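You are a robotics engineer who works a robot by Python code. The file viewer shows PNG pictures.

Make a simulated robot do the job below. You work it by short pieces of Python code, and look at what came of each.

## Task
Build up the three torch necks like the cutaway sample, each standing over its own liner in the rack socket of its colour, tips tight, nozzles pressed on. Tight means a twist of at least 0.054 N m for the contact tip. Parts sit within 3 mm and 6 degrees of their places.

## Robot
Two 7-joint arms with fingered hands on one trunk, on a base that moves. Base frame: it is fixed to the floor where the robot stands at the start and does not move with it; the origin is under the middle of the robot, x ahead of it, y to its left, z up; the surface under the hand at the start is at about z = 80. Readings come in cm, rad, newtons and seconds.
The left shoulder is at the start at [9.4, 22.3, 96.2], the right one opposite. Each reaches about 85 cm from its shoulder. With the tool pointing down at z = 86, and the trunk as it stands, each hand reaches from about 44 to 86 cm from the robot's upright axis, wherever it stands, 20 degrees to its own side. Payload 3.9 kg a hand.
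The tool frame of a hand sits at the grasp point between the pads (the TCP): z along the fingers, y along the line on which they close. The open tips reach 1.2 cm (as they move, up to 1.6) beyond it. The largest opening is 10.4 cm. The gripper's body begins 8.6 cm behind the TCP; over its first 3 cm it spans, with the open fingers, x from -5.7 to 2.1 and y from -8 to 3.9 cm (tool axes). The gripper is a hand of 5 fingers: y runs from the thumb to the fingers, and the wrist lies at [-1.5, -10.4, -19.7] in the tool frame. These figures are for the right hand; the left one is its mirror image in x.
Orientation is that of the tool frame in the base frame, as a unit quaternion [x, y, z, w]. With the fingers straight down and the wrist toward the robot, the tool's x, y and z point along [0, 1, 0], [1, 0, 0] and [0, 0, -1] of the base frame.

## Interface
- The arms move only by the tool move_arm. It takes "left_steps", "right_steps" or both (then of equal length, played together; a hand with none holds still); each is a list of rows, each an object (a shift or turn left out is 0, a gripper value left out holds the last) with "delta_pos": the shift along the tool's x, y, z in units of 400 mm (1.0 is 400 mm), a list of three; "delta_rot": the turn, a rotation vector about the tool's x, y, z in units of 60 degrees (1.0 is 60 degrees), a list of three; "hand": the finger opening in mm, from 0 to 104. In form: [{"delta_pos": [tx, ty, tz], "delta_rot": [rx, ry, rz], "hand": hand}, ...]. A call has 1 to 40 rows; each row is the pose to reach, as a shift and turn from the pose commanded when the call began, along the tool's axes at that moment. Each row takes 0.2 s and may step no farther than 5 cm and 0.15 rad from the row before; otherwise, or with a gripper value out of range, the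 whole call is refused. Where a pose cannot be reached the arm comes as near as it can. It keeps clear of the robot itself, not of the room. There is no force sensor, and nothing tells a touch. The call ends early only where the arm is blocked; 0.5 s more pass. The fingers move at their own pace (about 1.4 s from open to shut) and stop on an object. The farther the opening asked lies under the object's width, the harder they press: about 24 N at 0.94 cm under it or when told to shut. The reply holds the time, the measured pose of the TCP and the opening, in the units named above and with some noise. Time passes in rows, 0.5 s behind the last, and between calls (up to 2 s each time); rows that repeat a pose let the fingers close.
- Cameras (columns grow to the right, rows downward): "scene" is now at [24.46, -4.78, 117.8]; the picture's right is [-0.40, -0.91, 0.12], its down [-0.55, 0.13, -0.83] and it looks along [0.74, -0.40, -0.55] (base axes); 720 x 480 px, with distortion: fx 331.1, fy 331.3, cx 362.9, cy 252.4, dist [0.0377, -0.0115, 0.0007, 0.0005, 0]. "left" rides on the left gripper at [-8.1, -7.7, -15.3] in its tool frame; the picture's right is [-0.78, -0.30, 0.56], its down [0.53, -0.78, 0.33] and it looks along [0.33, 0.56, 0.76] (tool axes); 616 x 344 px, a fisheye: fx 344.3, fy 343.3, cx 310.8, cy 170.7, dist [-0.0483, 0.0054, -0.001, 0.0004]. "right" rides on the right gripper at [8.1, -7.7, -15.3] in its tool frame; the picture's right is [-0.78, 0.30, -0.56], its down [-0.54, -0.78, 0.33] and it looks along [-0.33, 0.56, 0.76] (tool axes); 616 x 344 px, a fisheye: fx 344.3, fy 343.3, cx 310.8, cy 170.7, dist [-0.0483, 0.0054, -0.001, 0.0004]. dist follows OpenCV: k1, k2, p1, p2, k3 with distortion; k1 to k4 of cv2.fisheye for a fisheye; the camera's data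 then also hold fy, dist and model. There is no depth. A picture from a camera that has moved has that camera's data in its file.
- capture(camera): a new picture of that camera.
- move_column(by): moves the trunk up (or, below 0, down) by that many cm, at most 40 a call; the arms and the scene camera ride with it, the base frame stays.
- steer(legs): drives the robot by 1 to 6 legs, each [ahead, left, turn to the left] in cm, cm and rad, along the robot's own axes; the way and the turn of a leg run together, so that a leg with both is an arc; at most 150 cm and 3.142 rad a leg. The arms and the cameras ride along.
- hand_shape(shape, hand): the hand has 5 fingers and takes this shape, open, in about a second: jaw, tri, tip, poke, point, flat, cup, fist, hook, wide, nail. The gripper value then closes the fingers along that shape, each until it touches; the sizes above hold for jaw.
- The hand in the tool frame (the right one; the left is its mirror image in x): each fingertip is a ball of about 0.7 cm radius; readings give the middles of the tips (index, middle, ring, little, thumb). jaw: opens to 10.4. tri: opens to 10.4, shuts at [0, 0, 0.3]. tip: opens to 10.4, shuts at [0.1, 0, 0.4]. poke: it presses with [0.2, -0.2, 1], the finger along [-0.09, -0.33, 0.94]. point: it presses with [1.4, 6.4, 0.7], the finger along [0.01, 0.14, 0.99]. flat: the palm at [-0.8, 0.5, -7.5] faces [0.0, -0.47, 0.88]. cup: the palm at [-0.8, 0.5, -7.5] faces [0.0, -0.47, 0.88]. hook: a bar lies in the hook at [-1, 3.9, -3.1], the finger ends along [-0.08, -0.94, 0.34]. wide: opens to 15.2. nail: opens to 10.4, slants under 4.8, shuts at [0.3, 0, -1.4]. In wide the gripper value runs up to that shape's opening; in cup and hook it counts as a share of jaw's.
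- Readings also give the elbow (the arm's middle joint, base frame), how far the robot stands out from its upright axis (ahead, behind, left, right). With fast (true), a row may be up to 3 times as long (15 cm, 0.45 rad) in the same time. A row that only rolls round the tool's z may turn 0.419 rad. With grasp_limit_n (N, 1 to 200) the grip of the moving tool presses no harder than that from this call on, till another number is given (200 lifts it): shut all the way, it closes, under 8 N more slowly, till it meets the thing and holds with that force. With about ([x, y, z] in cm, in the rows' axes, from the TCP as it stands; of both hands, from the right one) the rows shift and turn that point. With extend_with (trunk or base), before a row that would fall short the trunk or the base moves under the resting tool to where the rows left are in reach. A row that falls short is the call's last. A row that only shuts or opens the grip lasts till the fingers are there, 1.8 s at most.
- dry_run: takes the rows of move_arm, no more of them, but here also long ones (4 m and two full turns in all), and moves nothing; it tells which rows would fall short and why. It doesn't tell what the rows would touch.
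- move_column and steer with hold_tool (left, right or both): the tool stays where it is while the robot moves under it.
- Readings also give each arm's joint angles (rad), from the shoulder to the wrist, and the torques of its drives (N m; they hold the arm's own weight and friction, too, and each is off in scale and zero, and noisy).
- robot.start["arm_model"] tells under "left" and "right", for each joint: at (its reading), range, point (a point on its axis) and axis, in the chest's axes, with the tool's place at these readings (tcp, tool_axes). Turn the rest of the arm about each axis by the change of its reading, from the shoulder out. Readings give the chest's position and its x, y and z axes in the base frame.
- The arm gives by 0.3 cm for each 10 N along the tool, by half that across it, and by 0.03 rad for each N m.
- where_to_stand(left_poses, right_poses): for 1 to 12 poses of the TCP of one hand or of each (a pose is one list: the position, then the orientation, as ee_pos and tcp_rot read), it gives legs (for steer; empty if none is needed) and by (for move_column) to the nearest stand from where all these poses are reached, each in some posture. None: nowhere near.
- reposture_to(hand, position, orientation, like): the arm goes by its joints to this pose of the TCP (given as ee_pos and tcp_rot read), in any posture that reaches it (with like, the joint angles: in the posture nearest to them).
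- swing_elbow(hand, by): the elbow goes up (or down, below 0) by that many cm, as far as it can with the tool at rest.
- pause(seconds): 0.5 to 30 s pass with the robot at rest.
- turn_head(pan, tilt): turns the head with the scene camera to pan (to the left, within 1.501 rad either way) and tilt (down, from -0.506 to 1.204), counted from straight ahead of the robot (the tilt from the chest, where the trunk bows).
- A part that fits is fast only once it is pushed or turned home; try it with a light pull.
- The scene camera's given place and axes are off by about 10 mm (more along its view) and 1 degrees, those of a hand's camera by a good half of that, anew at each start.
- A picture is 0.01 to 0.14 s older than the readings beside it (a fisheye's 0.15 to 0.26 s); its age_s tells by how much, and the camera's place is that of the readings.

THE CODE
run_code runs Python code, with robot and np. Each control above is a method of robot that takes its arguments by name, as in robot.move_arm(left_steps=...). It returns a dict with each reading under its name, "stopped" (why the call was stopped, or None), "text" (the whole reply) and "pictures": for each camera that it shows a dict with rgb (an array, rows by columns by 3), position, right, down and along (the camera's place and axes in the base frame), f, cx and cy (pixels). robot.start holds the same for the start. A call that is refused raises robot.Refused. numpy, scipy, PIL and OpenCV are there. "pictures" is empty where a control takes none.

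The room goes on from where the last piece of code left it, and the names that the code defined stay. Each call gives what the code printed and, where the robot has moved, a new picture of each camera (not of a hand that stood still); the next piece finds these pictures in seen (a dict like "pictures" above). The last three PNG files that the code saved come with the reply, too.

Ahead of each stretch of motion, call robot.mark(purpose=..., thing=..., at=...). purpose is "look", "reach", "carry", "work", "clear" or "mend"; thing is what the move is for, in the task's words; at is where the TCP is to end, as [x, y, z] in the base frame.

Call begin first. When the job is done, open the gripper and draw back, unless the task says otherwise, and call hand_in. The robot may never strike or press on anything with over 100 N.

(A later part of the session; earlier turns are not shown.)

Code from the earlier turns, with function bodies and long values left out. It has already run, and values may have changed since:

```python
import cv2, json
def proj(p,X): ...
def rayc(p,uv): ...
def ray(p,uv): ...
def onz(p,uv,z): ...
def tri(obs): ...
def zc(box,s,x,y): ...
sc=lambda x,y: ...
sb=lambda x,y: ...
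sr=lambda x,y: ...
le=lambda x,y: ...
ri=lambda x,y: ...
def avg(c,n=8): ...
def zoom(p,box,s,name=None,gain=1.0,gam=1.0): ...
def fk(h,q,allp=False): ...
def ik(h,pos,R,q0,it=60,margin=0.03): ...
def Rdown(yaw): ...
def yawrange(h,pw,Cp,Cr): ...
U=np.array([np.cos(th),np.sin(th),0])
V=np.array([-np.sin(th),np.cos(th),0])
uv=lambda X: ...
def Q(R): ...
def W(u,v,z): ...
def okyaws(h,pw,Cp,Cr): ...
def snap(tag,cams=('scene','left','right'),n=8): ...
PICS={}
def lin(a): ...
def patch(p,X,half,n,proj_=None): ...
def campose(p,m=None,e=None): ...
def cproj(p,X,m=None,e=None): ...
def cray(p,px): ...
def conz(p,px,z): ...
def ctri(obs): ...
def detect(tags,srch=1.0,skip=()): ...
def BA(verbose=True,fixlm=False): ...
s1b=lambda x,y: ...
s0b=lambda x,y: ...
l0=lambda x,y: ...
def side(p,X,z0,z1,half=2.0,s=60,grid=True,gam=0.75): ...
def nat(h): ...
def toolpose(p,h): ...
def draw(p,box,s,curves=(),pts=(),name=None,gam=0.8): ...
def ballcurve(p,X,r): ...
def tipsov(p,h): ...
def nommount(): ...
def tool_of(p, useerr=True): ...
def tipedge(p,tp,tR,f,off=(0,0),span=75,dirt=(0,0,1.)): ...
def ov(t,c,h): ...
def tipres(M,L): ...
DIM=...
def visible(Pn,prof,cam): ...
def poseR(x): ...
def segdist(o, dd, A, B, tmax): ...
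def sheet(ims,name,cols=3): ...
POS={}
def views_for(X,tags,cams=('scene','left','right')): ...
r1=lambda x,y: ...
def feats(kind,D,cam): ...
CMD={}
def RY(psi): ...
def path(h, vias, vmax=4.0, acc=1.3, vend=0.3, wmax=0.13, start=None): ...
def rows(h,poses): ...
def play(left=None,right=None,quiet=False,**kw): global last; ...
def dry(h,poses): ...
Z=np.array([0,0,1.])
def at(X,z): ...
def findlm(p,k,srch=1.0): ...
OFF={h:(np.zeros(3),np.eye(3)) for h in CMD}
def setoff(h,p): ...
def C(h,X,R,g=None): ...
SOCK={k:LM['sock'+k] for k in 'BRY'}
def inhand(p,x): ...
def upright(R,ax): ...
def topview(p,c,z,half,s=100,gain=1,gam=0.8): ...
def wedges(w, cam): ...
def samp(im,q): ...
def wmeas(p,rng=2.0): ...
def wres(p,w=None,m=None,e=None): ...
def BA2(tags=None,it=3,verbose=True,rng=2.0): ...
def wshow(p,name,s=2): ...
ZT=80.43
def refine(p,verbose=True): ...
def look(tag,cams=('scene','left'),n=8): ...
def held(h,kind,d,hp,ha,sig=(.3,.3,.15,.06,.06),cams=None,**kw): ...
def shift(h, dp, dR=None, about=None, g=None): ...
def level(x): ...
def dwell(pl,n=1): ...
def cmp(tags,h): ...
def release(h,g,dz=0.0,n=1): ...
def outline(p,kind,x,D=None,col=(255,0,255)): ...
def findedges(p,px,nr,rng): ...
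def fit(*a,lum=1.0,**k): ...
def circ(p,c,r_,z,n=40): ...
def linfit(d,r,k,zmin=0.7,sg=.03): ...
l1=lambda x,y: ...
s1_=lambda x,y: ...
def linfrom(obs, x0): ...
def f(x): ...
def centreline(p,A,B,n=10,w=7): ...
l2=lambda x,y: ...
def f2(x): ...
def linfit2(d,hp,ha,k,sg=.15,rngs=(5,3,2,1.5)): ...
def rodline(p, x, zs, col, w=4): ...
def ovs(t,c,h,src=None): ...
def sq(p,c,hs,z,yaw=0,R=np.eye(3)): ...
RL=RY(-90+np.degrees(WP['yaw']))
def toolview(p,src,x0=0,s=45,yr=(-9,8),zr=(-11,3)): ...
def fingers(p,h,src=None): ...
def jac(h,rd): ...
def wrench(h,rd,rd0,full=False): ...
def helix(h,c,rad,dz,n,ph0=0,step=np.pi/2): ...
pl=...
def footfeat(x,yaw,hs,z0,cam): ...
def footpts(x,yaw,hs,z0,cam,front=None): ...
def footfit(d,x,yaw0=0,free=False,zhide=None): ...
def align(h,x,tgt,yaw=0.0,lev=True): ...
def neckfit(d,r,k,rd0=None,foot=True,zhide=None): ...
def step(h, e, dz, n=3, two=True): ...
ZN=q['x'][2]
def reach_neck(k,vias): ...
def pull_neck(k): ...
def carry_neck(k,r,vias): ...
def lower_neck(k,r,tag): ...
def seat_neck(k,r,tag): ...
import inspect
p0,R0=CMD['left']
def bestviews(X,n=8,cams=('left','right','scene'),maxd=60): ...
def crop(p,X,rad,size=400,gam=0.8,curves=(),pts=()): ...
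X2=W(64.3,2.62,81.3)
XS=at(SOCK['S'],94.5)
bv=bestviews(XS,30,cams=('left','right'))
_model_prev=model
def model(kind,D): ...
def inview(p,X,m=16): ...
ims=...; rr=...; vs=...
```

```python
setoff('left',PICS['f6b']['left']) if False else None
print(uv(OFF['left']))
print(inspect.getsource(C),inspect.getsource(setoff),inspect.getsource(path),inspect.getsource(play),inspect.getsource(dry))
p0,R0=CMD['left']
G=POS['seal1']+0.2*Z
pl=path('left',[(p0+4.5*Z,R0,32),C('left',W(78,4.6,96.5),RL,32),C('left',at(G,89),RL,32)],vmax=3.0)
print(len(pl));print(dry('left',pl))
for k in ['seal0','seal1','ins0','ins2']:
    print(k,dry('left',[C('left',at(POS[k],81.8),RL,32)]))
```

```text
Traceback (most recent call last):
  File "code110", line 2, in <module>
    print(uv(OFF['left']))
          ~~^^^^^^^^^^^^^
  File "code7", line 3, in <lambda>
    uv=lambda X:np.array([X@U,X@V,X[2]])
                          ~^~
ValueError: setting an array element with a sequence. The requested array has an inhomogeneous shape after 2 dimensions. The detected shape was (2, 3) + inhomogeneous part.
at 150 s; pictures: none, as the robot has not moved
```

```python
print(OFF['left'])
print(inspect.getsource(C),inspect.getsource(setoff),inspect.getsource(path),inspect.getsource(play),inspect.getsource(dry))
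p0,R0=CMD['left']
G=POS['seal1']+0.2*Z
pl=path('left',[(p0+4.5*Z,R0,32),C('left',W(78,4.6,96.5),RL,32),C('left',at(G,89),RL,32)],vmax=3.0)
print(len(pl));print(dry('left',pl))
for k in ['seal0','seal1','ins0','ins2']:
    print(k,dry('left',[C('left',at(POS[k],81.8),RL,32)]))
```

```text
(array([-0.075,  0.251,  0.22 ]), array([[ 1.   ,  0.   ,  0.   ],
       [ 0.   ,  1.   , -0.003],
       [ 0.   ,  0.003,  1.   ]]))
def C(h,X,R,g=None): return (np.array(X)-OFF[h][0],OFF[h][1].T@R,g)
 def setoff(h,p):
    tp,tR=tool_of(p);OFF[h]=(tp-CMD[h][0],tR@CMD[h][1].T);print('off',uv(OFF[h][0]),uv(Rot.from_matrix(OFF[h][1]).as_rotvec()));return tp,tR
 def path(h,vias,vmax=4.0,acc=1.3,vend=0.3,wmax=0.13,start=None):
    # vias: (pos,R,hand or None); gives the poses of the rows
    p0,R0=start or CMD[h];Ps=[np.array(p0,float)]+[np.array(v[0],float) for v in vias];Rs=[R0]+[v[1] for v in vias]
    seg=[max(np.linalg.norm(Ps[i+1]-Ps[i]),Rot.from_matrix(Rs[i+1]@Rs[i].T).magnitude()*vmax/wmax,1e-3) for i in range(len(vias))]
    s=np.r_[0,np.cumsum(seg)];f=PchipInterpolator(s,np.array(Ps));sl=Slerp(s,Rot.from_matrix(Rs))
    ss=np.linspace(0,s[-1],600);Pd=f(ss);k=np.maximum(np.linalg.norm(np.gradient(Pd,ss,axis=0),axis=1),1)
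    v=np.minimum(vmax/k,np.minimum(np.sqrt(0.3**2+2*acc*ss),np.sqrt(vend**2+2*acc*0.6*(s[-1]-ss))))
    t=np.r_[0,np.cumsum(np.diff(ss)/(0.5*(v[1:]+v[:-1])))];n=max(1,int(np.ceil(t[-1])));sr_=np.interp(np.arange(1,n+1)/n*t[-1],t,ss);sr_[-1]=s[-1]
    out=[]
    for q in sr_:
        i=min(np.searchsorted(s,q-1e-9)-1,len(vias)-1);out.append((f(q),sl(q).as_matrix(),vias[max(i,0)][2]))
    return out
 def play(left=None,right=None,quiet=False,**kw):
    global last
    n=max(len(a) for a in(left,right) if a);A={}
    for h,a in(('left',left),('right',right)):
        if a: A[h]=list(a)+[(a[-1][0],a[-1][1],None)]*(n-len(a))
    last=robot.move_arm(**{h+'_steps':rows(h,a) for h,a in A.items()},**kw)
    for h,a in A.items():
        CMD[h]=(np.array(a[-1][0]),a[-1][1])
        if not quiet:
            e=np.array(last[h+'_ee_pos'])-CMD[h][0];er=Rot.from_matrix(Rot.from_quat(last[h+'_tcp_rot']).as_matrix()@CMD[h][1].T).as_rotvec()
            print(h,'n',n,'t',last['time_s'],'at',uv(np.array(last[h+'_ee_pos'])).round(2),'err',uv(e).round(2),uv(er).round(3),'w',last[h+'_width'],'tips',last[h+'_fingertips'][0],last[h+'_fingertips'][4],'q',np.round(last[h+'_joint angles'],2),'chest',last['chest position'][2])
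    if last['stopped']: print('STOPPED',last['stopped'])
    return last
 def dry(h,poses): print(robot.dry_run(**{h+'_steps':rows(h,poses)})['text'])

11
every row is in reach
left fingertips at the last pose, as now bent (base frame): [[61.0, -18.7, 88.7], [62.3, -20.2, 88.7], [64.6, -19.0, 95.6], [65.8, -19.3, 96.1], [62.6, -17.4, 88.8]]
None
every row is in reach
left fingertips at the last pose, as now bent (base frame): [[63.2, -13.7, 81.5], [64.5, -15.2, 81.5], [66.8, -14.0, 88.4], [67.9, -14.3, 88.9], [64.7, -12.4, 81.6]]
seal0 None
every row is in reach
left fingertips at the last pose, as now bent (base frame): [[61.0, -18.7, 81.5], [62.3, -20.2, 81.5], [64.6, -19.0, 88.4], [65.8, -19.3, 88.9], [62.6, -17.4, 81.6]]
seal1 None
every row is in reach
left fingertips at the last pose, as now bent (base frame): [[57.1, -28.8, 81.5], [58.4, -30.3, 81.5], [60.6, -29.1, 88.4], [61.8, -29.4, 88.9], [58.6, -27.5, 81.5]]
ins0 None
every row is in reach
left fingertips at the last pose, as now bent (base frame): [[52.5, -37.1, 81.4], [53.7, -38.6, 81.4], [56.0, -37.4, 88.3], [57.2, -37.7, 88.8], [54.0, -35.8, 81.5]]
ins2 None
at 150 s; pictures: scene
```

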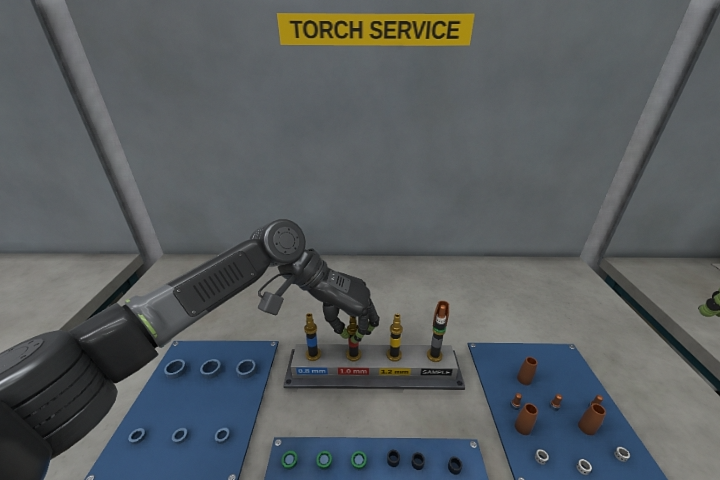

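```python
robot.mark(purpose="clear",thing="red torch neck",at=list(p0+5*Z))
play(left=release('left',32))
robot.mark(purpose="reach",thing="green seal for the red neck",at=list(at(G,82.05)))
p0,R0=CMD['left']
play(left=path('left',[(p0+4.8*Z,R0,32),C('left',W(78,4.6,97),RL,None),C('left',at(G,88),RL,None)],vmax=3.0))
last=robot.hand_shape(shape='tip',hand='left');print(last['left_fingertips'],last['left_width'])
d=look('g1');setoff('left',d['left'])
```

```text
left n 1 t 151.2 at [81.66  4.3  90.53] err [-0.11  0.24 -0.01] [0.003 0.001 0.002] w 3.14 tips [-0.82, 2.23, 0.43] [-0.01, -2.46, 0.29] q [ 1.39  0.34 -1.24  1.09  1.8  -1.22 -1.11] chest 114.57
left n 12 t 154.6 at [64.46  8.33 87.95] err [0.   0.48 0.17] [-0.001  0.     0.   ] w 3.18 tips [-0.82, 2.23, 0.43] [-0.01, -2.46, 0.29] q [ 1.3   0.74 -1.36  1.91  1.63 -1.05 -0.52] chest 114.65
[[-0.22, 5.6, 0.34], [1.01, -0.37, -4.25], [2.51, -0.68, -5.65], [3.61, -0.87, -6.24], [0.0, -5.88, 0.19]] 9.71
g1 scene n 65 2 med 0.26 err [ 0.01 -0.03 -0.01] [ 0.2  0.2 -0.6]
g1 left n 45 3 med 0.49 err [-0.02 -0.08  0.12] [ 0.4  0.1 -1.7]
off [-0.157  0.349  0.185] [ 0.    -0.001  0.001]
at 156 s; pictures: scene, left
```

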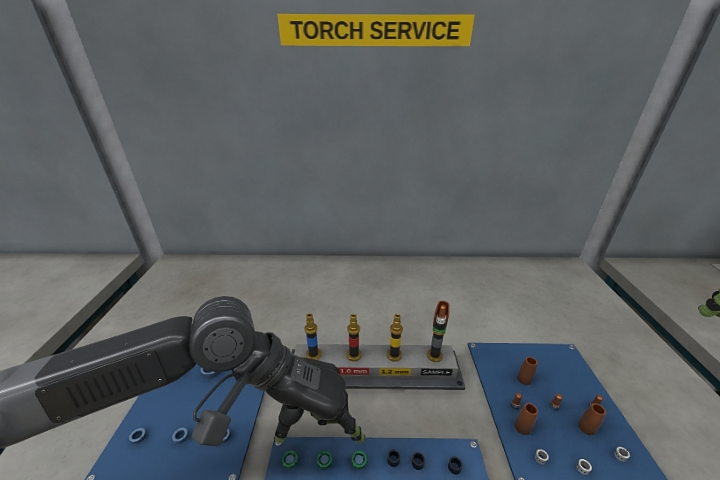

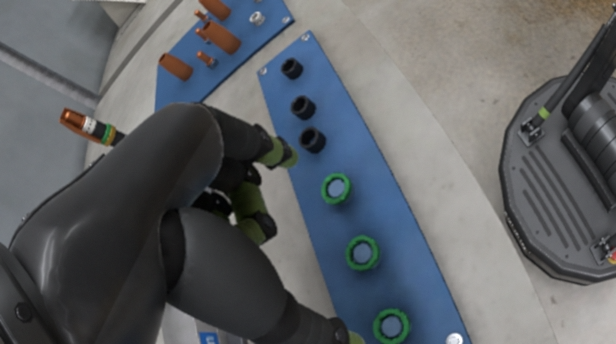

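```python
def pinch_at(h,X,R,zb=0.36,xo=None):
    # TCP place that puts the middle of the two fingertips at X
    xo=(-0.08 if h=='left' else 0.08) if xo is None else xo
    return X-R@np.array([xo,0,zb])
T=pinch_at('left',G,RL)
play(left=dwell(path('left',[C('left',T+3*Z,RL,36),C('left',T,RL,36)],vmax=1.2),3))
d=look('g2');tp,tR=tool_of(d['left']);print('tcp err',uv(tp-T),last['left_fingertips'])
def tipsw(p,h):
    tp,tR=tool_of(p);return tp+np.array(last[h+'_fingertips'])[[0,4]]@tR.T
print([uv(a) for a in tipsw(d['left'],'left')],uv(G))
sheet([crop(d['left'],G,3.5,500),crop(d['scene'],G,3.5,500)],'a.png',2)
```

```text
left n 9 t 157.6 at [64.25  7.85 81.98] err [-0.27  0.15  0.14] [0.002 0.001 0.002] w 3.57 tips [0.02, 2.58, 0.49] [-0.02, -2.56, 0.28] q [ 1.19  0.72 -1.4   1.85  1.55 -0.97 -0.57] chest 114.65
g2 scene n 73 5 med 0.26 err [-0.   -0.03 -0.01] [ 0.4  0.1 -0.6]
g2 left n 39 2 med 0.29 err [-0.01  0.03  0.01] [ 1.1  0.6 -0. ]
tcp err [-0.208 -0.103  0.102] [[0.02, 2.58, 0.49], [0.91, -0.36, -4.86], [2.49, -0.67, -5.56], [3.61, -0.87, -6.24], [-0.02, -2.56, 0.28]]
[array([64.176,  5.368, 81.636]), array([64.133, 10.508, 81.853])] [64.284  8.05  81.667]
at 158 s; pictures: scene, left, a.png
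```

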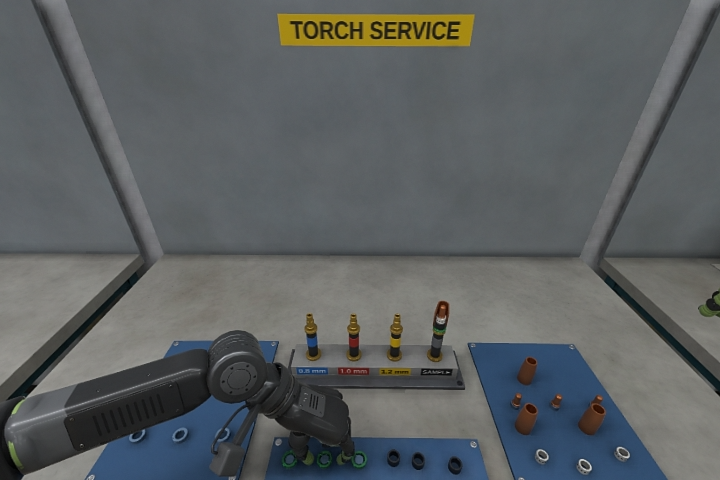

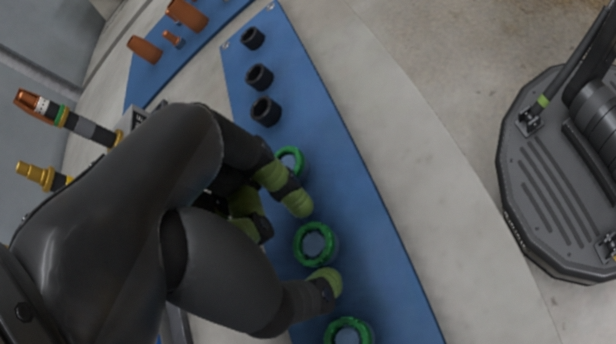

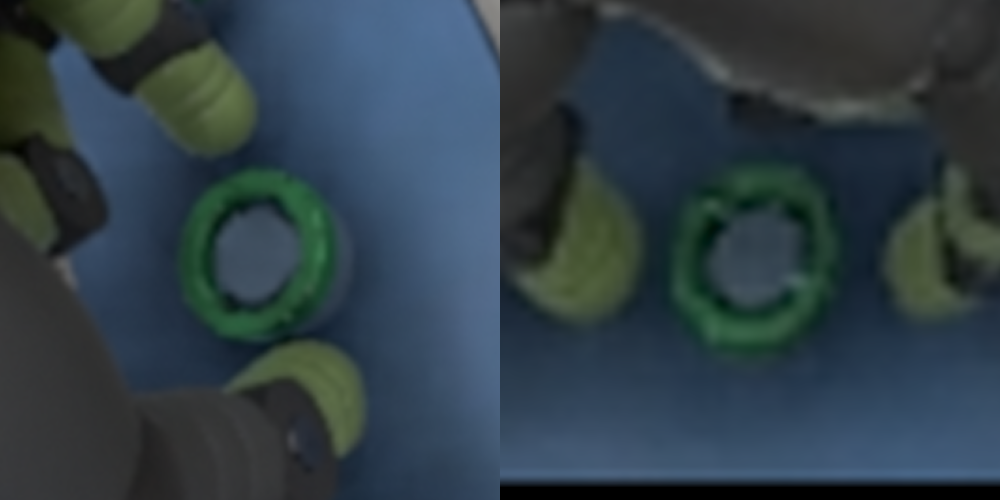

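```python
e=G-tipsw(d['left'],'left').mean(0);print(uv(e))
play(left=[shift('left',e,g=30),shift('left',e,g=0)],grasp_limit_n=8)
play(left=dwell([shift('left',0*Z)],1)) if last['left_width']>2.7 else None
d=look('g3');print(last['left_fingertips']);print([uv(a) for a in tipsw(d['left'],'left')],uv(G))
sheet([crop(d['left'],G,3.5,500),crop(d['scene'],G,3.5,500)],'a.png',2)
```

```text
[ 0.129  0.112 -0.077]
left n 2 t 159.1 at [64.4   8.02 81.84] err [-0.25  0.21  0.07] [0.002 0.001 0.002] w 2.32 tips [0.02, 1.7, 0.26] [0.02, -1.76, 0.2] q [ 1.19  0.72 -1.4   1.84  1.56 -0.98 -0.58] chest 114.65
g3 scene n 74 5 med 0.24 err [-0.01 -0.04 -0.  ] [ 0.4  0.1 -0.5]
g3 left n 38 1 med 0.27 err [-0.06 -0.02  0.09] [0.3 1.  0.6]
[[0.02, 1.7, 0.26], [0.95, -0.39, -4.87], [2.48, -0.63, -5.71], [3.63, -0.7, -6.4], [0.02, -1.76, 0.2]]
[array([64.328,  6.366, 81.814]), array([64.327,  9.826, 81.875])] [64.284  8.05  81.667]
at 159 s; pictures: scene, left, a.png
```

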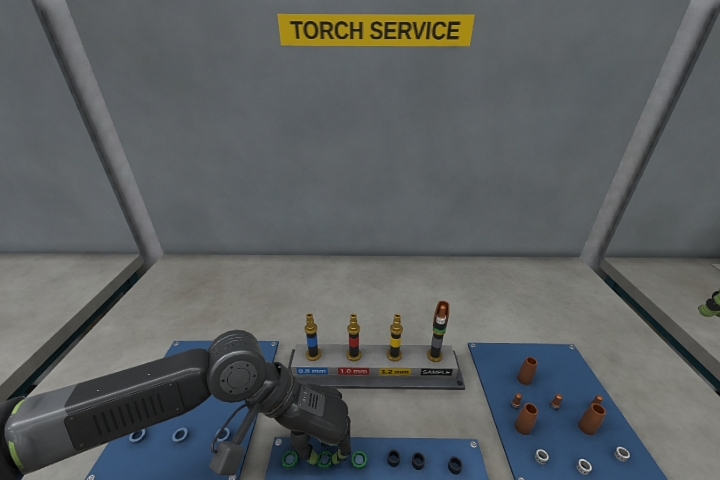

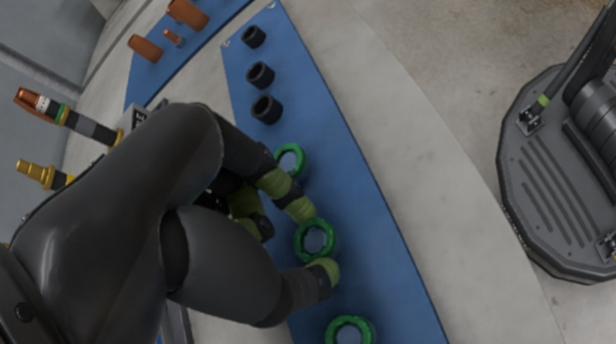

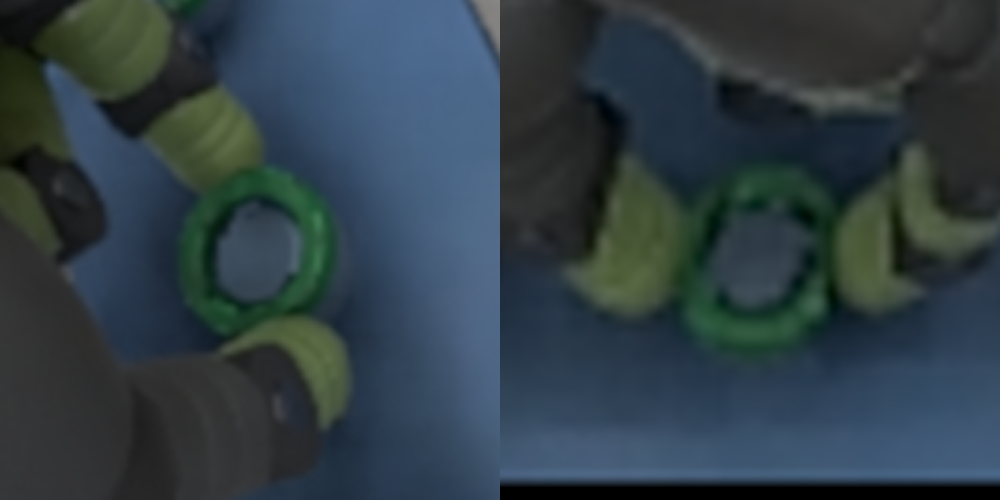

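```python
setoff('left',d['left'])
hp,ha=inhand(d['left'],np.r_[POS['seal1'],0,0]);print(hp,ha)
robot.mark(purpose="carry",thing="green seal onto the red neck",at=list(at(SOCK['R'],92.35)))
play(left=path('left',[shift('left',1.6*Z)],vmax=0.7,vend=0.6))
if last['left_width']>2.1:
    OFF['left']=(W(-0.17,0.25,0.2),OFF['left'][1])
    T=at(SOCK['R'],95.45)-RL@hp
    p0,R0=CMD['left']
    play(left=dwell(path('left',[(p0+5*Z+W(0.5,0,0),R0,None),C('left',at(T,97.3)-W(7,-1,0),RL),C('left',at(T,97.2)-W(1.2,0,0),RL),C('left',T,RL)],vmax=3.0),4))
    d=look('g4');rd0=last
    r=held('left','seal',d,hp,ha,sig=(.3,.3,.2,.1,.1),lum=0.3)
    nk=fit('neck',[d['scene'],d['left']],np.r_[at(SOCK['R'],ZN),0,0],sig=(.03,.03,.02,.01,.01),occ=[fingers(d['left'],'left')]*2)
    print(uv(nk['x'][:3]),uv(poseR(nk['x'])[:,2]),nk['n'],nk['med'])
    sheet(r['ims']+nk['ims'],'a.png',2)
```

```text
off [-0.342  0.253  0.309] [0.001 0.001 0.001]
[-0.023  0.016  0.608] [-0.002 -0.001 -1.   ]
left n 3 t 160.2 at [64.39  8.07 83.68] err [-0.26  0.26  0.31] [ 0.002 -0.001  0.002] w 2.12 tips [-0.08, 1.71, 0.4] [-0.03, -1.7, 0.3] q [ 1.21  0.72 -1.38  1.86  1.57 -1.   -0.56] chest 114.65
left n 16 t 164.3 at [82.34  3.96 96.09] err [-0.17  0.22  0.23] [ 0.003 -0.001  0.001] w 2.19 tips [0.04, 1.67, 0.36] [-0.03, -1.7, 0.3] q [ 1.52  0.27 -1.27  0.97  1.83 -1.33 -0.93] chest 114.71
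g4 scene n 107 5 med 0.27 err [ 0.02 -0.01 -0.01] [ 0.   0.4 -0.4]
g4 left n 44 3 med 0.56 err [ 0.11  0.06 -0.06] [2.2 0.3 1. ]
seal at [82.238  3.92  95.46 ] lean [-0.09   0.005] in hand [-0.119 -0.04   0.57 ] [-0.089 -0.006 -0.996] n [14, 14] [0.1, 0.08] sd [0.012 0.024 0.033 0.023 0.024]
[82.24   3.977 81.745] [ 0.004 -0.002  1.   ] [131, 110] [0.1, 0.28]
at 164 s; pictures: scene, left, a.png
```

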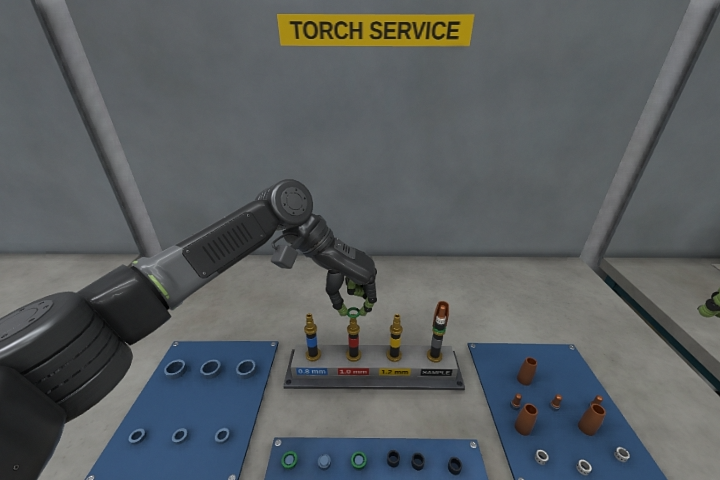

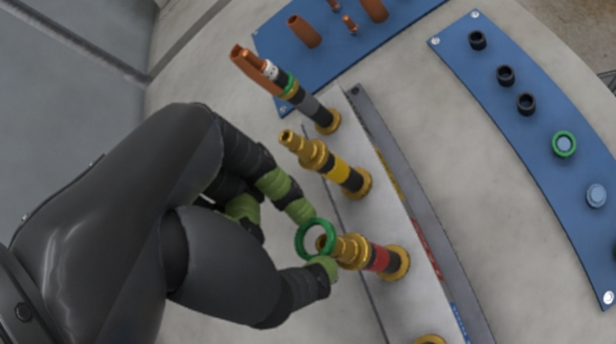

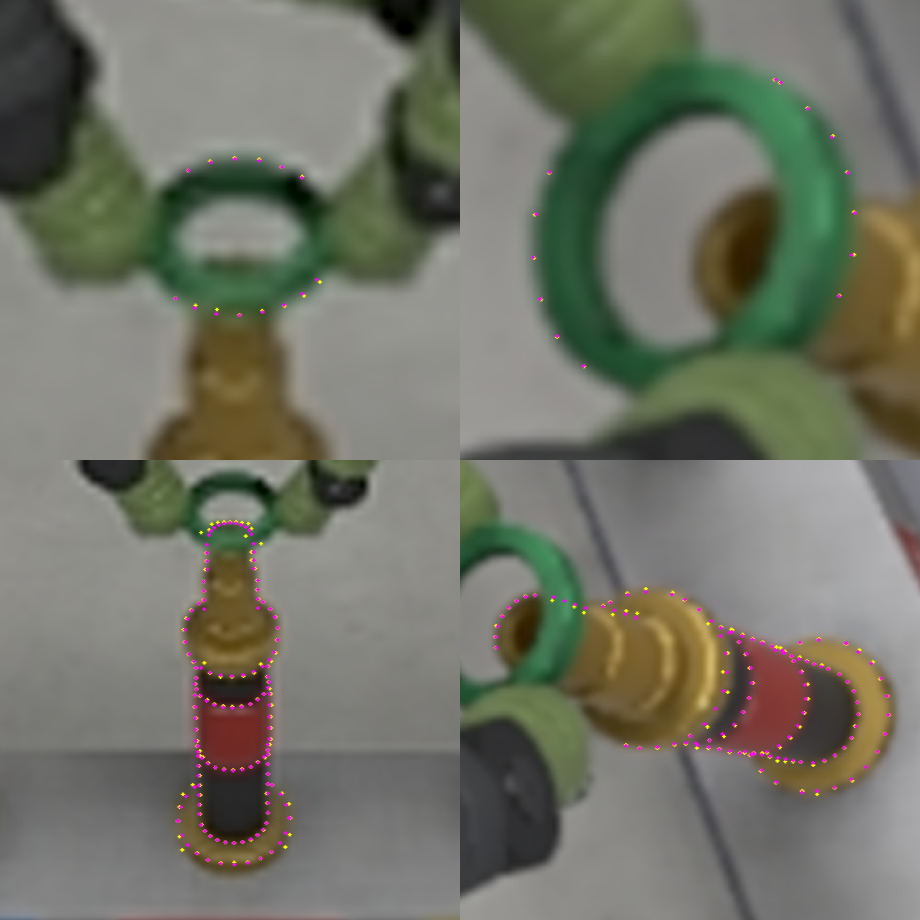

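```python
def axis_at(x,z):
    a=poseR(x)[:,2];return x[:3]+a*(z-x[2])/a[2]
NK={'R':nk['x'].copy()}
def neckpose(d,k,h,zmax=99,x0=None,sig=(.04,.04,.03,.008,.008)):
    x0=NK.get(k,np.r_[at(SOCK[k],ZN),0,0]) if x0 is None else x0
    vs=[d[c] for c in d];nk=fit('neck',vs,x0,sig=sig,occ=[fingers(d[h],h)]*len(vs),zmax=zmax,rngs=(2.5,2,1.5,1.2))
    print('neck',k,uv(nk['x'][:3]),'lean',uv(poseR(nk['x'])[:,2])[:2],'top',uv(axis_at(nk['x'],94.7))[:2],nk['n'],nk['med']);return nk
e=axis_at(nk['x'],92.45)-r['x'][:3];print(uv(e))
play(left=dwell(path('left',[shift('left',at(e,0)-0.6*Z),shift('left',e)],vmax=0.9),3))
d=look('g5');r=held('left','seal',d,r['hp'],r['ha'],sig=(.2,.2,.2,.1,.1),lum=0.3,rngs=(3,2,1.5));nk=neckpose(d,'R','left',10.1)
print('off',uv(r['x'][:3]-axis_at(nk['x'],r['x'][2])),wrench('left',last,rd0));sheet(r['ims']+nk['ims'],'a.png',2)
```

```text
[ 0.039  0.031 -3.01 ]
left n 7 t 165.8 at [82.3   4.02 93.06] err [-0.25  0.25  0.21] [ 0.003 -0.001  0.001] w 2.19 tips [0.04, 1.67, 0.36] [-0.03, -1.7, 0.3] q [ 1.47  0.27 -1.27  0.97  1.81 -1.3  -0.96] chest 114.71
g5 scene n 108 5 med 0.26 err [ 0.01 -0.01 -0.01] [-0.   0.4 -0.5]
g5 left n 45 2 med 0.53 err [0.04 0.03 0.06] [ 0.1  0.2 -1.8]
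seal at [82.245  3.975 92.416] lean [-0.201  0.059] in hand [-0.084  0.023  0.577] [-0.2   -0.059 -0.978] n [14, 13] [0.21, 0.27] sd [0.014 0.032 0.041 0.044 0.037]
neck R [82.304  3.984 81.706] lean [-0.003 -0.002] top [82.268  3.96 ] [99, 87] [0.11, 0.31]
off [-0.03   0.011  0.   ] [-0.073 -0.214 -0.58 ]
at 166 s; pictures: scene, left, a.png
```

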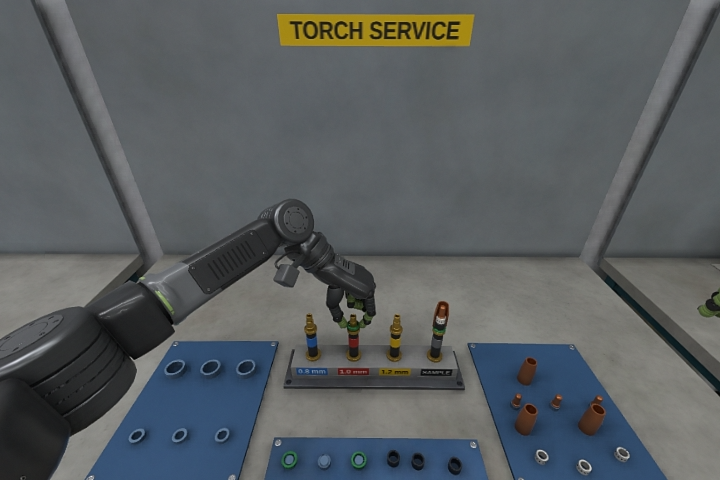

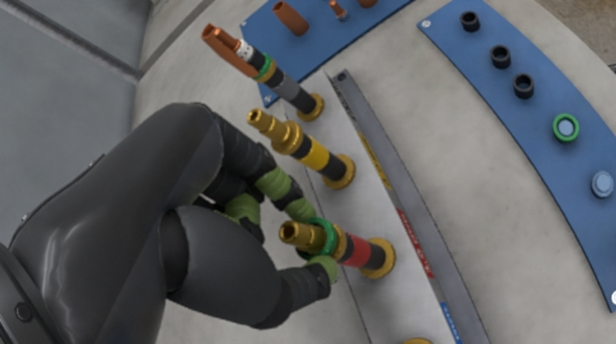

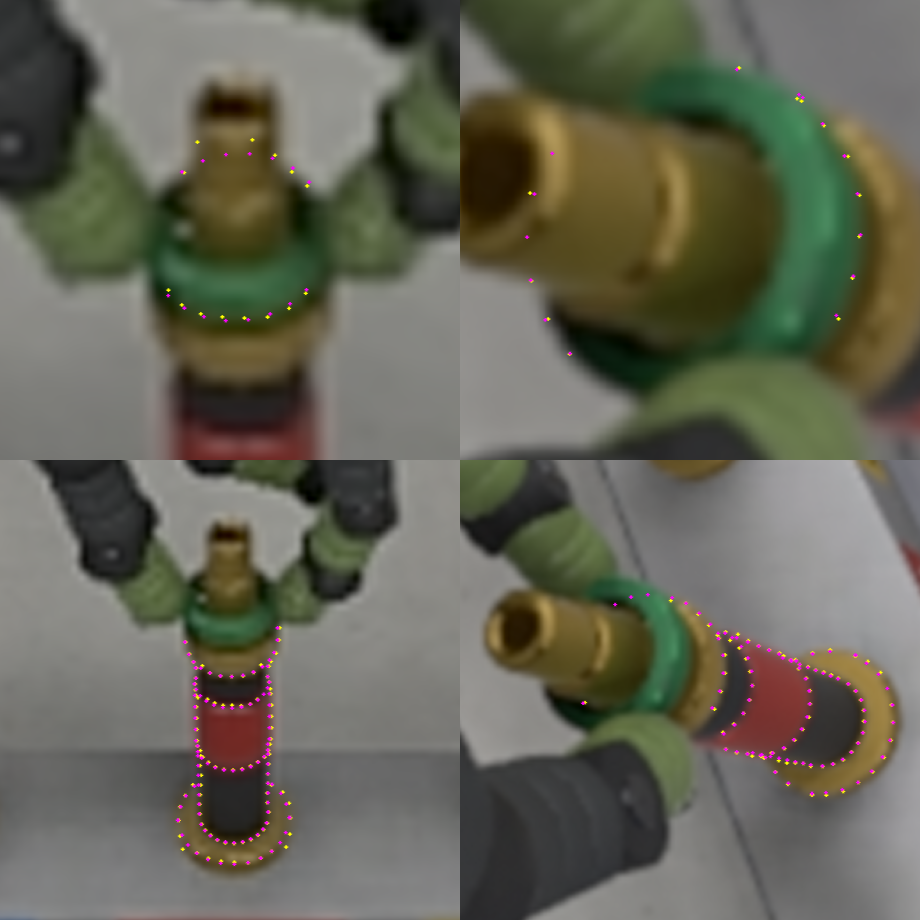

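```python
def held(h,kind,d,hp,ha,sig=(.3,.3,.15,.06,.06),cams=None,extra=(),**kw):
    p=d[h];tp,tR=tool_of(p);a=tR@ha;x0=np.r_[tp+tR@hp,-a[1],a[0]];oc=fingers(p,h)+list(extra);vs=[d[c] for c in(cams or d)]
    kw.setdefault('rngs',(5,3,2,1.5))
    r=fit(kind,vs,x0,sig=sig,occ=[oc]*len(vs),**kw);r['hp'],r['ha']=inhand(p,r['x']);r['tp'],r['tR']=tp,tR
    print(kind,'at',uv(r['x'][:3]),'lean',uv(poseR(r['x'])[:,2])[:2],'in hand',r['hp'],r['ha'],'n',r['n'],r['med'],'sd',r['sd']);return r
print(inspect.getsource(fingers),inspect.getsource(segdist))
play(left=dwell([shift('left',W(0.03,0,-0.3)),shift('left',W(0.03,0,-0.6)),shift('left',W(0.03,0,-0.88))],2))
d=look('g6');print(wrench('left',last,rd0))
tp,tR=tool_of(d['left']);print(uv(tp+tR@np.array([-0.1,0,0.575])))
xs=np.r_[axis_at(nk['x'],91.74),0,0]
sheet([crop(d[c],xs[:3],2.5,500,pts=[outline(d[c],'seal',xs)]) for c in d],'a.png',2)
```

```text
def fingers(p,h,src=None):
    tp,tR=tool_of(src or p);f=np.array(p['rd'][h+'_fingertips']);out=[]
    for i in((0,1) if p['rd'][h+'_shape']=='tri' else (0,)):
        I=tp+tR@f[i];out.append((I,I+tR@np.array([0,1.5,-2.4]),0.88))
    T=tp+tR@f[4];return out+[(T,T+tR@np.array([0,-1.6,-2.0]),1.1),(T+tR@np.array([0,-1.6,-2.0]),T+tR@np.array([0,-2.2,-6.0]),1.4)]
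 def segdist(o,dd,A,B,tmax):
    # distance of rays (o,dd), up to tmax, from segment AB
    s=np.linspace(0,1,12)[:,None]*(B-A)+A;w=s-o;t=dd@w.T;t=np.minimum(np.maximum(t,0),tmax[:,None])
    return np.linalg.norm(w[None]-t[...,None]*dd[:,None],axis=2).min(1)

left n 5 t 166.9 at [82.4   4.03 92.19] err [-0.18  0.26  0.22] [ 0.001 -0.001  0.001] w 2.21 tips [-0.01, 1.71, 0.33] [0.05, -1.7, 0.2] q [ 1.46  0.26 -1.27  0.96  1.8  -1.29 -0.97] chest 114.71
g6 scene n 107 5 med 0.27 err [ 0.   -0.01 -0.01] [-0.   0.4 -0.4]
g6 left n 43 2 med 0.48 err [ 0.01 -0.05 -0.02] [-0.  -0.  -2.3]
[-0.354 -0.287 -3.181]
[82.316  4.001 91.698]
at 167 s; pictures: scene, left, a.png
```

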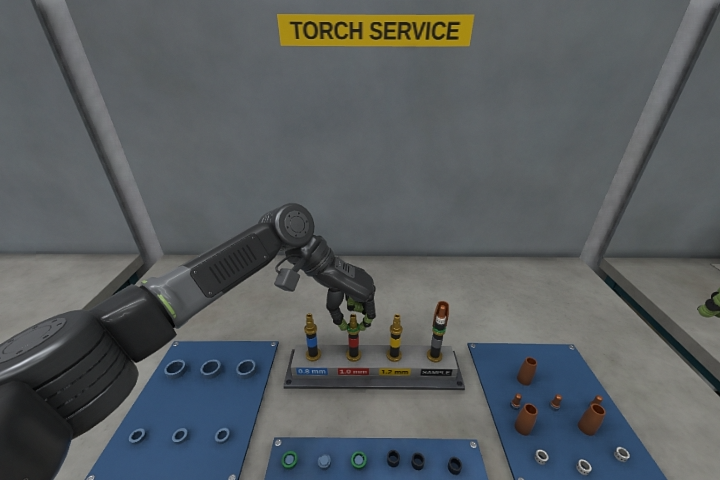

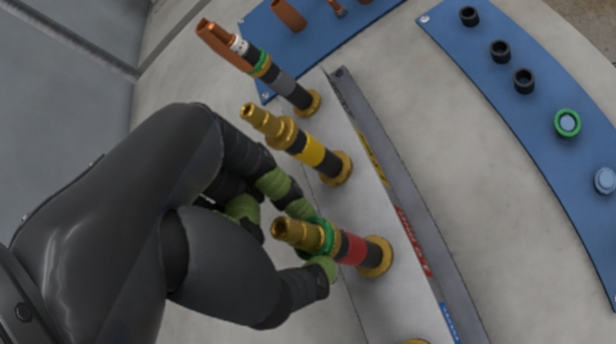

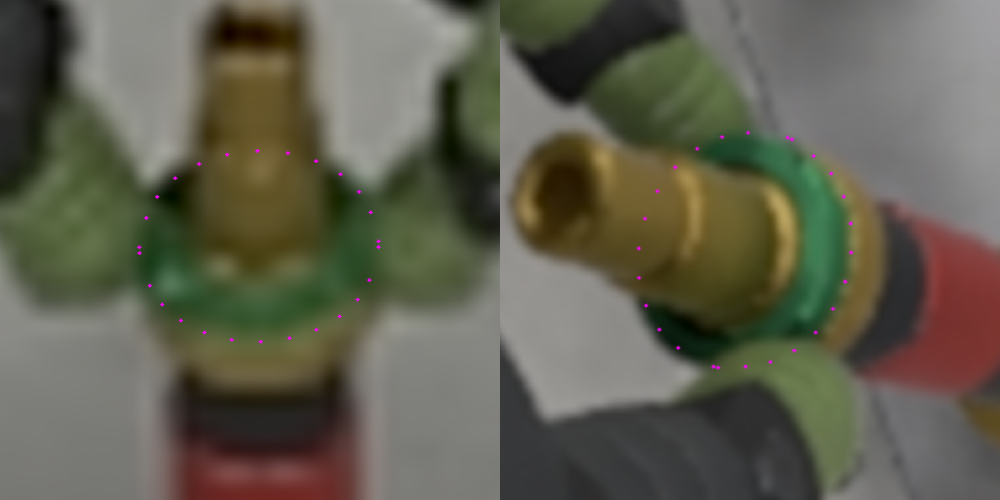

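```python
OFFS={('left','front'):W(-0.35,0.25,0.29),('left','rack'):W(-0.22,0.24,0.18)}
def useoff(h,k): OFF[h]=(OFFS[h,k].copy(),OFF[h][1])
def tipsw(p,h):
    tp,tR=tool_of(p);return tp+np.array(p['rd'][h+'_fingertips'])[[0,4]]@tR.T
def leave_and_reach(h,T,R,g,what,zsafe=93.5,back=4.0,done=None,g0=None,place='front'):
    # let go at the rack, draw back and go down round the next part
    p0,R0=CMD[h]
    if done:
        robot.mark(purpose="clear",thing=done,at=list(p0-back*U+1.5*Z));play(**{h:release(h,g0 or g)},quiet=True)
    robot.mark(purpose="reach",thing=what,at=list(T));useoff(h,place)
    z1=max(p0[2]+1.3,zsafe)
    play(**{h:dwell(path(h,[(at(p0,z1-0.4)-1.0*U,R0,None),(at(p0,z1)-back*U,R0,None),C(h,T+5*Z+1.0*U,R,g),C(h,T+1.8*Z,R,g),C(h,T,R,g)],vmax=3.0,vend=0.2),3)})
G=POS['seal0']+0.2*Z;T=pinch_at('left',G,RL,0.3,-0.02)
leave_and_reach('left',T,RL,35,"green seal for the blue neck",done="green seal on the red neck")
d=look('h1');setoff('left',d['left']);tp,tR=tool_of(d['left']);print('tcp err',uv(tp-T),[uv(a) for a in tipsw(d['left'],'left')],uv(G))
sheet([crop(d['left'],G,3.5,500),crop(d['scene'],G,3.5,500),crop(d['scene'],at(SOCK['R'],92.5),3,500)],'a.png',3)
```

```text
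left n 16 t 172.4 at [64.57 13.61 81.88] err [-0.07  0.39  0.18] [ 0.003 -0.001  0.001] w 3.63 tips [-0.02, 2.37, 0.35] [-0.05, -2.48, 0.26] q [ 1.17  0.86 -1.37  1.86  1.65 -0.98 -0.73] chest 114.62
h1 scene n 81 3 med 0.24 err [-0.02 -0.03 -0.01] [ 0.2 -0.  -0.5]
h1 left n 38 1 med 0.35 err [-0.15  0.04  0.13] [ 0.6 -0.6 -0.2]
off [-0.238  0.358  0.19 ] [ 0.001 -0.     0.002]
tcp err [ 0.112  0.108 -0.1  ] [array([64.39 , 11.212, 81.537]), array([64.354, 16.062, 81.627])] [64.275 13.474 81.687]
at 172 s; pictures: scene, left, a.png
```

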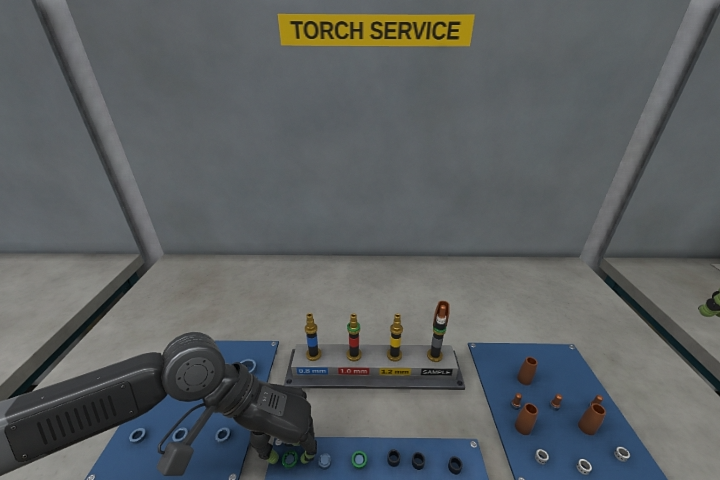

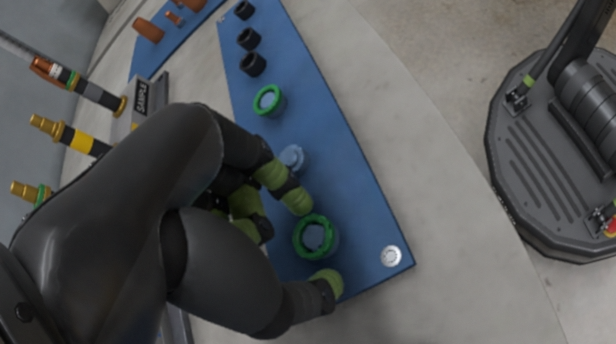

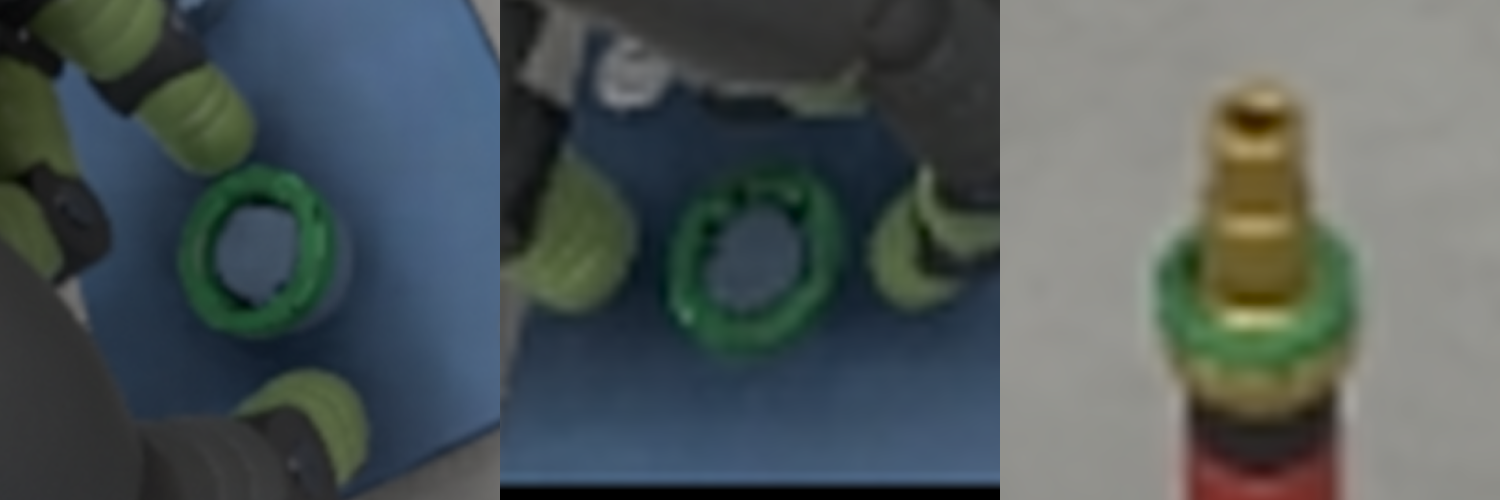

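```python
def grip(h,d,T,f,g1,tag,x,lim=0.07):
    tp,tR=tool_of(d[h]);e=T-tp
    if np.linalg.norm(e)>lim: play(**{h:[shift(h,e,g=g1),shift(h,e,g=0)]},grasp_limit_n=f)
    else: play(**{h:[shift(h,0*e,g=0)]},grasp_limit_n=f)
    d=look(tag,('scene',h));hp,ha=inhand(d[h],x);print('in hand',hp,ha,last[h+'_fingertips'][0],last[h+'_fingertips'][4]);return d,hp,ha
def carry_over(h,k,hp,R,zb,wmin,what,zend,lift=1.6,top=1.3,side=0):
    # lift, and take the part's bottom to zb over neck k
    X=axis_at(NK[k],zb) if k in NK else at(SOCK[k],zb);T=X-R@hp
    robot.mark(purpose="carry",thing=what,at=list(at(T,zend-(R@hp)[2])))
    play(**{h:path(h,[shift(h,lift*Z)],vmax=0.7,vend=0.6)})
    if last[h+'_width']<wmin: print('LOST?');return False
    useoff(h,'rack');p0,R0=CMD[h];dv=np.clip((p0-T)@V*0.3,-4,4)
    play(**{h:dwell(path(h,[(p0+5*Z+W(0.5,0,0),R0,None),C(h,T+W(-7,dv,top),R),C(h,T+W(-1.2,0,top-0.1),R),C(h,T,R)],vmax=3.0),4)});return True
def over(h,kind,k,tag,hp,ha,lum=1.0,sig=(.3,.3,.2,.1,.1),zmax=99,**kw):
    global d,r,nk
    d=look(tag,('scene',h));nk=neckpose(d,k,h,zmax)
    ex=[(axis_at(nk['x'],92),axis_at(nk['x'],94.3),0.72)] if kw.pop('stud',False) else []
    r=held(h,kind,d,hp,ha,sig=sig,lum=lum,extra=ex,**kw);r['off']=r['x'][:3]-axis_at(nk['x'],r['x'][2]);print('off',uv(r['off'])[:2]);sheet(r['ims']+nk['ims'],'a.png',2)
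d,hp,ha=grip('left',d,T,8,30,'h2',np.r_[POS['seal0'],0,0])
if carry_over('left','B',hp,RL,95.45,2.0,"green seal onto the blue neck",91.74):
    over('left','seal','B','h3',hp,ha,0.3);rd0=last
```

```text
left n 2 t 174.3 at [64.41 13.6  82.01] err [-0.13  0.48  0.21] [ 0.003 -0.001  0.001] w 2.02 tips [-0.1, 1.58, 0.42] [-0.03, -1.79, 0.28] q [ 1.17  0.86 -1.37  1.86  1.65 -0.98 -0.73] chest 114.62
h2 scene n 84 3 med 0.24 err [-0.01 -0.04 -0.02] [ 0.3 -0.1 -0.5]
h2 left n 42 1 med 0.29 err [-0.13 -0.04  0.03] [ 0.4 -0.2 -2.3]
in hand [-0.082 -0.063  0.509] [ 0.002 -0.001 -1.   ] [-0.1, 1.58, 0.42] [-0.03, -1.79, 0.28]
left n 3 t 175.4 at [64.42 13.47 83.49] err [-0.11  0.35  0.09] [ 0.003 -0.001  0.001] w 2.01 tips [-0.1, 1.58, 0.42] [-0.03, -1.79, 0.28] q [ 1.19  0.86 -1.36  1.88  1.66 -1.01 -0.7 ] chest 114.62
left n 16 t 179.1 at [82.49 12.03 95.98] err [-0.13  0.35  0.2 ] [ 0.003 -0.002  0.002] w 1.88 tips [-0.04, 1.69, 0.4] [-0.2, -1.69, 0.36] q [ 1.5   0.43 -1.24  1.02  1.87 -1.4  -1.02] chest 114.56
h3 scene n 110 5 med 0.25 err [-0.01 -0.01 -0.01] [ 0.1  0.1 -0.6]
h3 left n 41 1 med 0.32 err [-0.05 -0.03  0.02] [1.5 1.1 0.2]
neck B [82.25  12.014 81.783] lean [ 0.004 -0.005] top [82.3   11.947] [130, 109] [0.1, 0.28]
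seal at [82.347 11.949 95.343] lean [-0.06   0.011] in hand [-0.148 -0.078  0.57 ] [-0.059 -0.012 -0.998] n [14, 14] [0.05, 0.12] sd [0.012 0.022 0.03  0.022 0.021]
off [0.044 0.005]
at 179 s; pictures: scene, left, a.png
```

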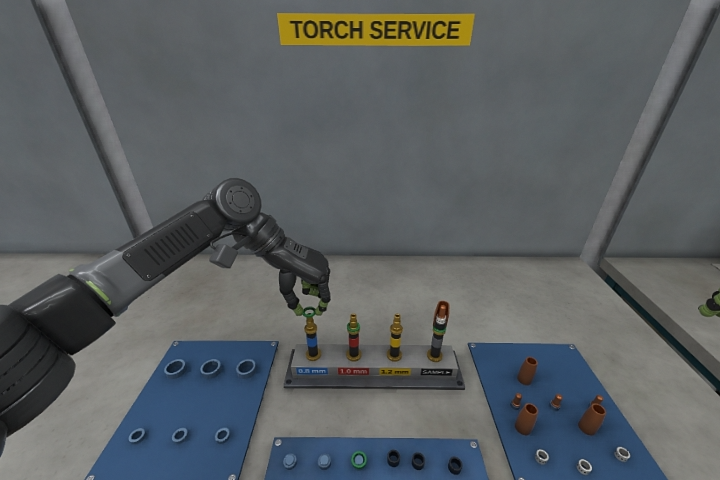

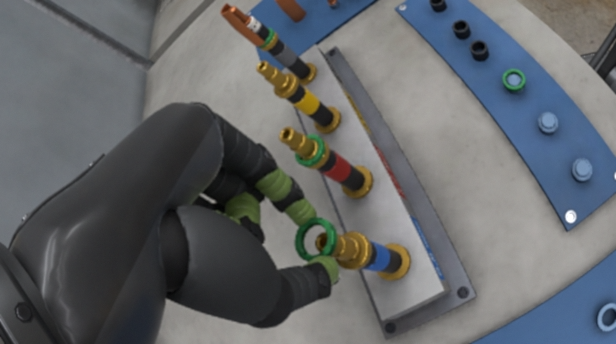

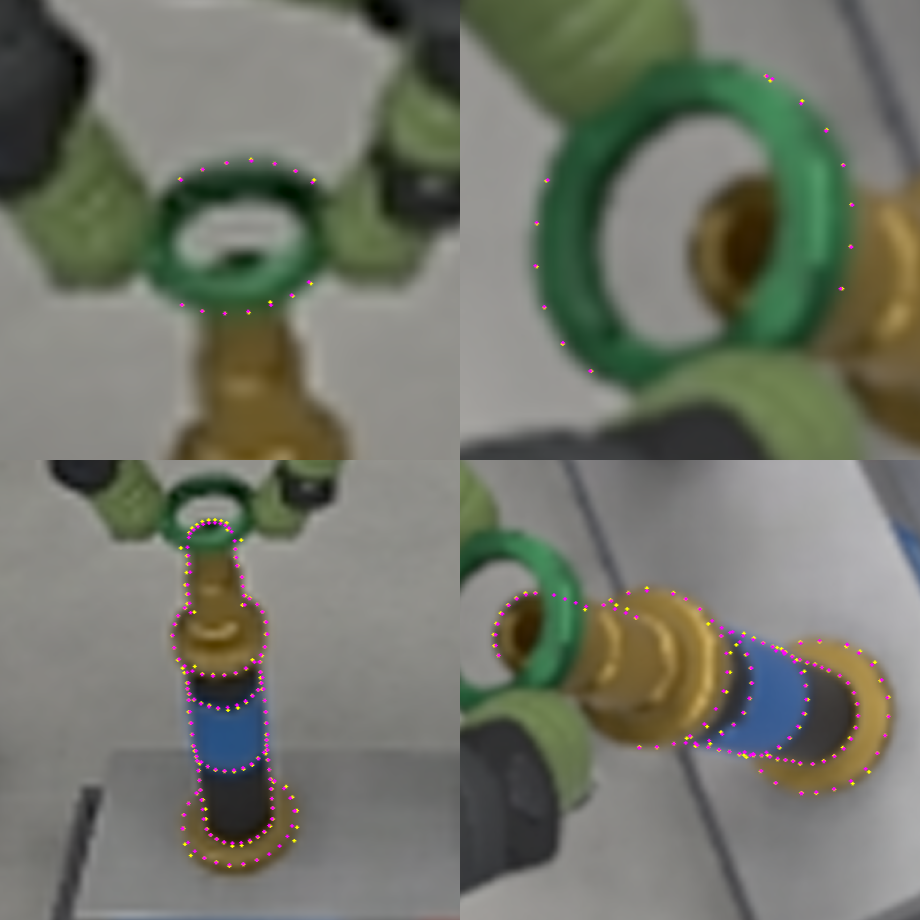

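```python
def seat_seal(k,tag):
    global d
    NK[k]=nk['x'].copy();e=axis_at(nk['x'],91.56)-r['x'][:3]+0.03*U
    play(left=dwell(path('left',[shift('left',at(e,0)-0.6*Z),shift('left',e)],vmax=0.8,vend=0.15,acc=0.6),2))
    d=look(tag);print(wrench('left',last,rd0));tp,tR=tool_of(d['left']);print(uv(tp+tR@r['hp']))
    xs=np.r_[axis_at(nk['x'],91.74),0,0]
    sheet([crop(d[c],xs[:3],2.5,500,pts=[outline(d[c],'seal',xs)]) for c in d],'a.png',2)
seat_seal('B','h4')
```

```text
left n 8 t 180.9 at [82.54 12.07 92.16] err [-0.05  0.38  0.16] [ 0.001 -0.002  0.002] w 1.9 tips [-0.04, 1.69, 0.4] [-0.01, -1.69, 0.28] q [ 1.44  0.43 -1.24  1.03  1.84 -1.35 -1.06] chest 114.56
h4 scene n 103 5 med 0.27 err [-0.   -0.01 -0.02] [ 0.   0.2 -0.7]
h4 left n 39 1 med 0.54 err [-0.  -0.   0.1] [ 0.6  0.9 -0.4]
[-0.244 -0.918 -3.511]
[82.231 12.    91.713]
at 181 s; pictures: scene, left, a.png
```

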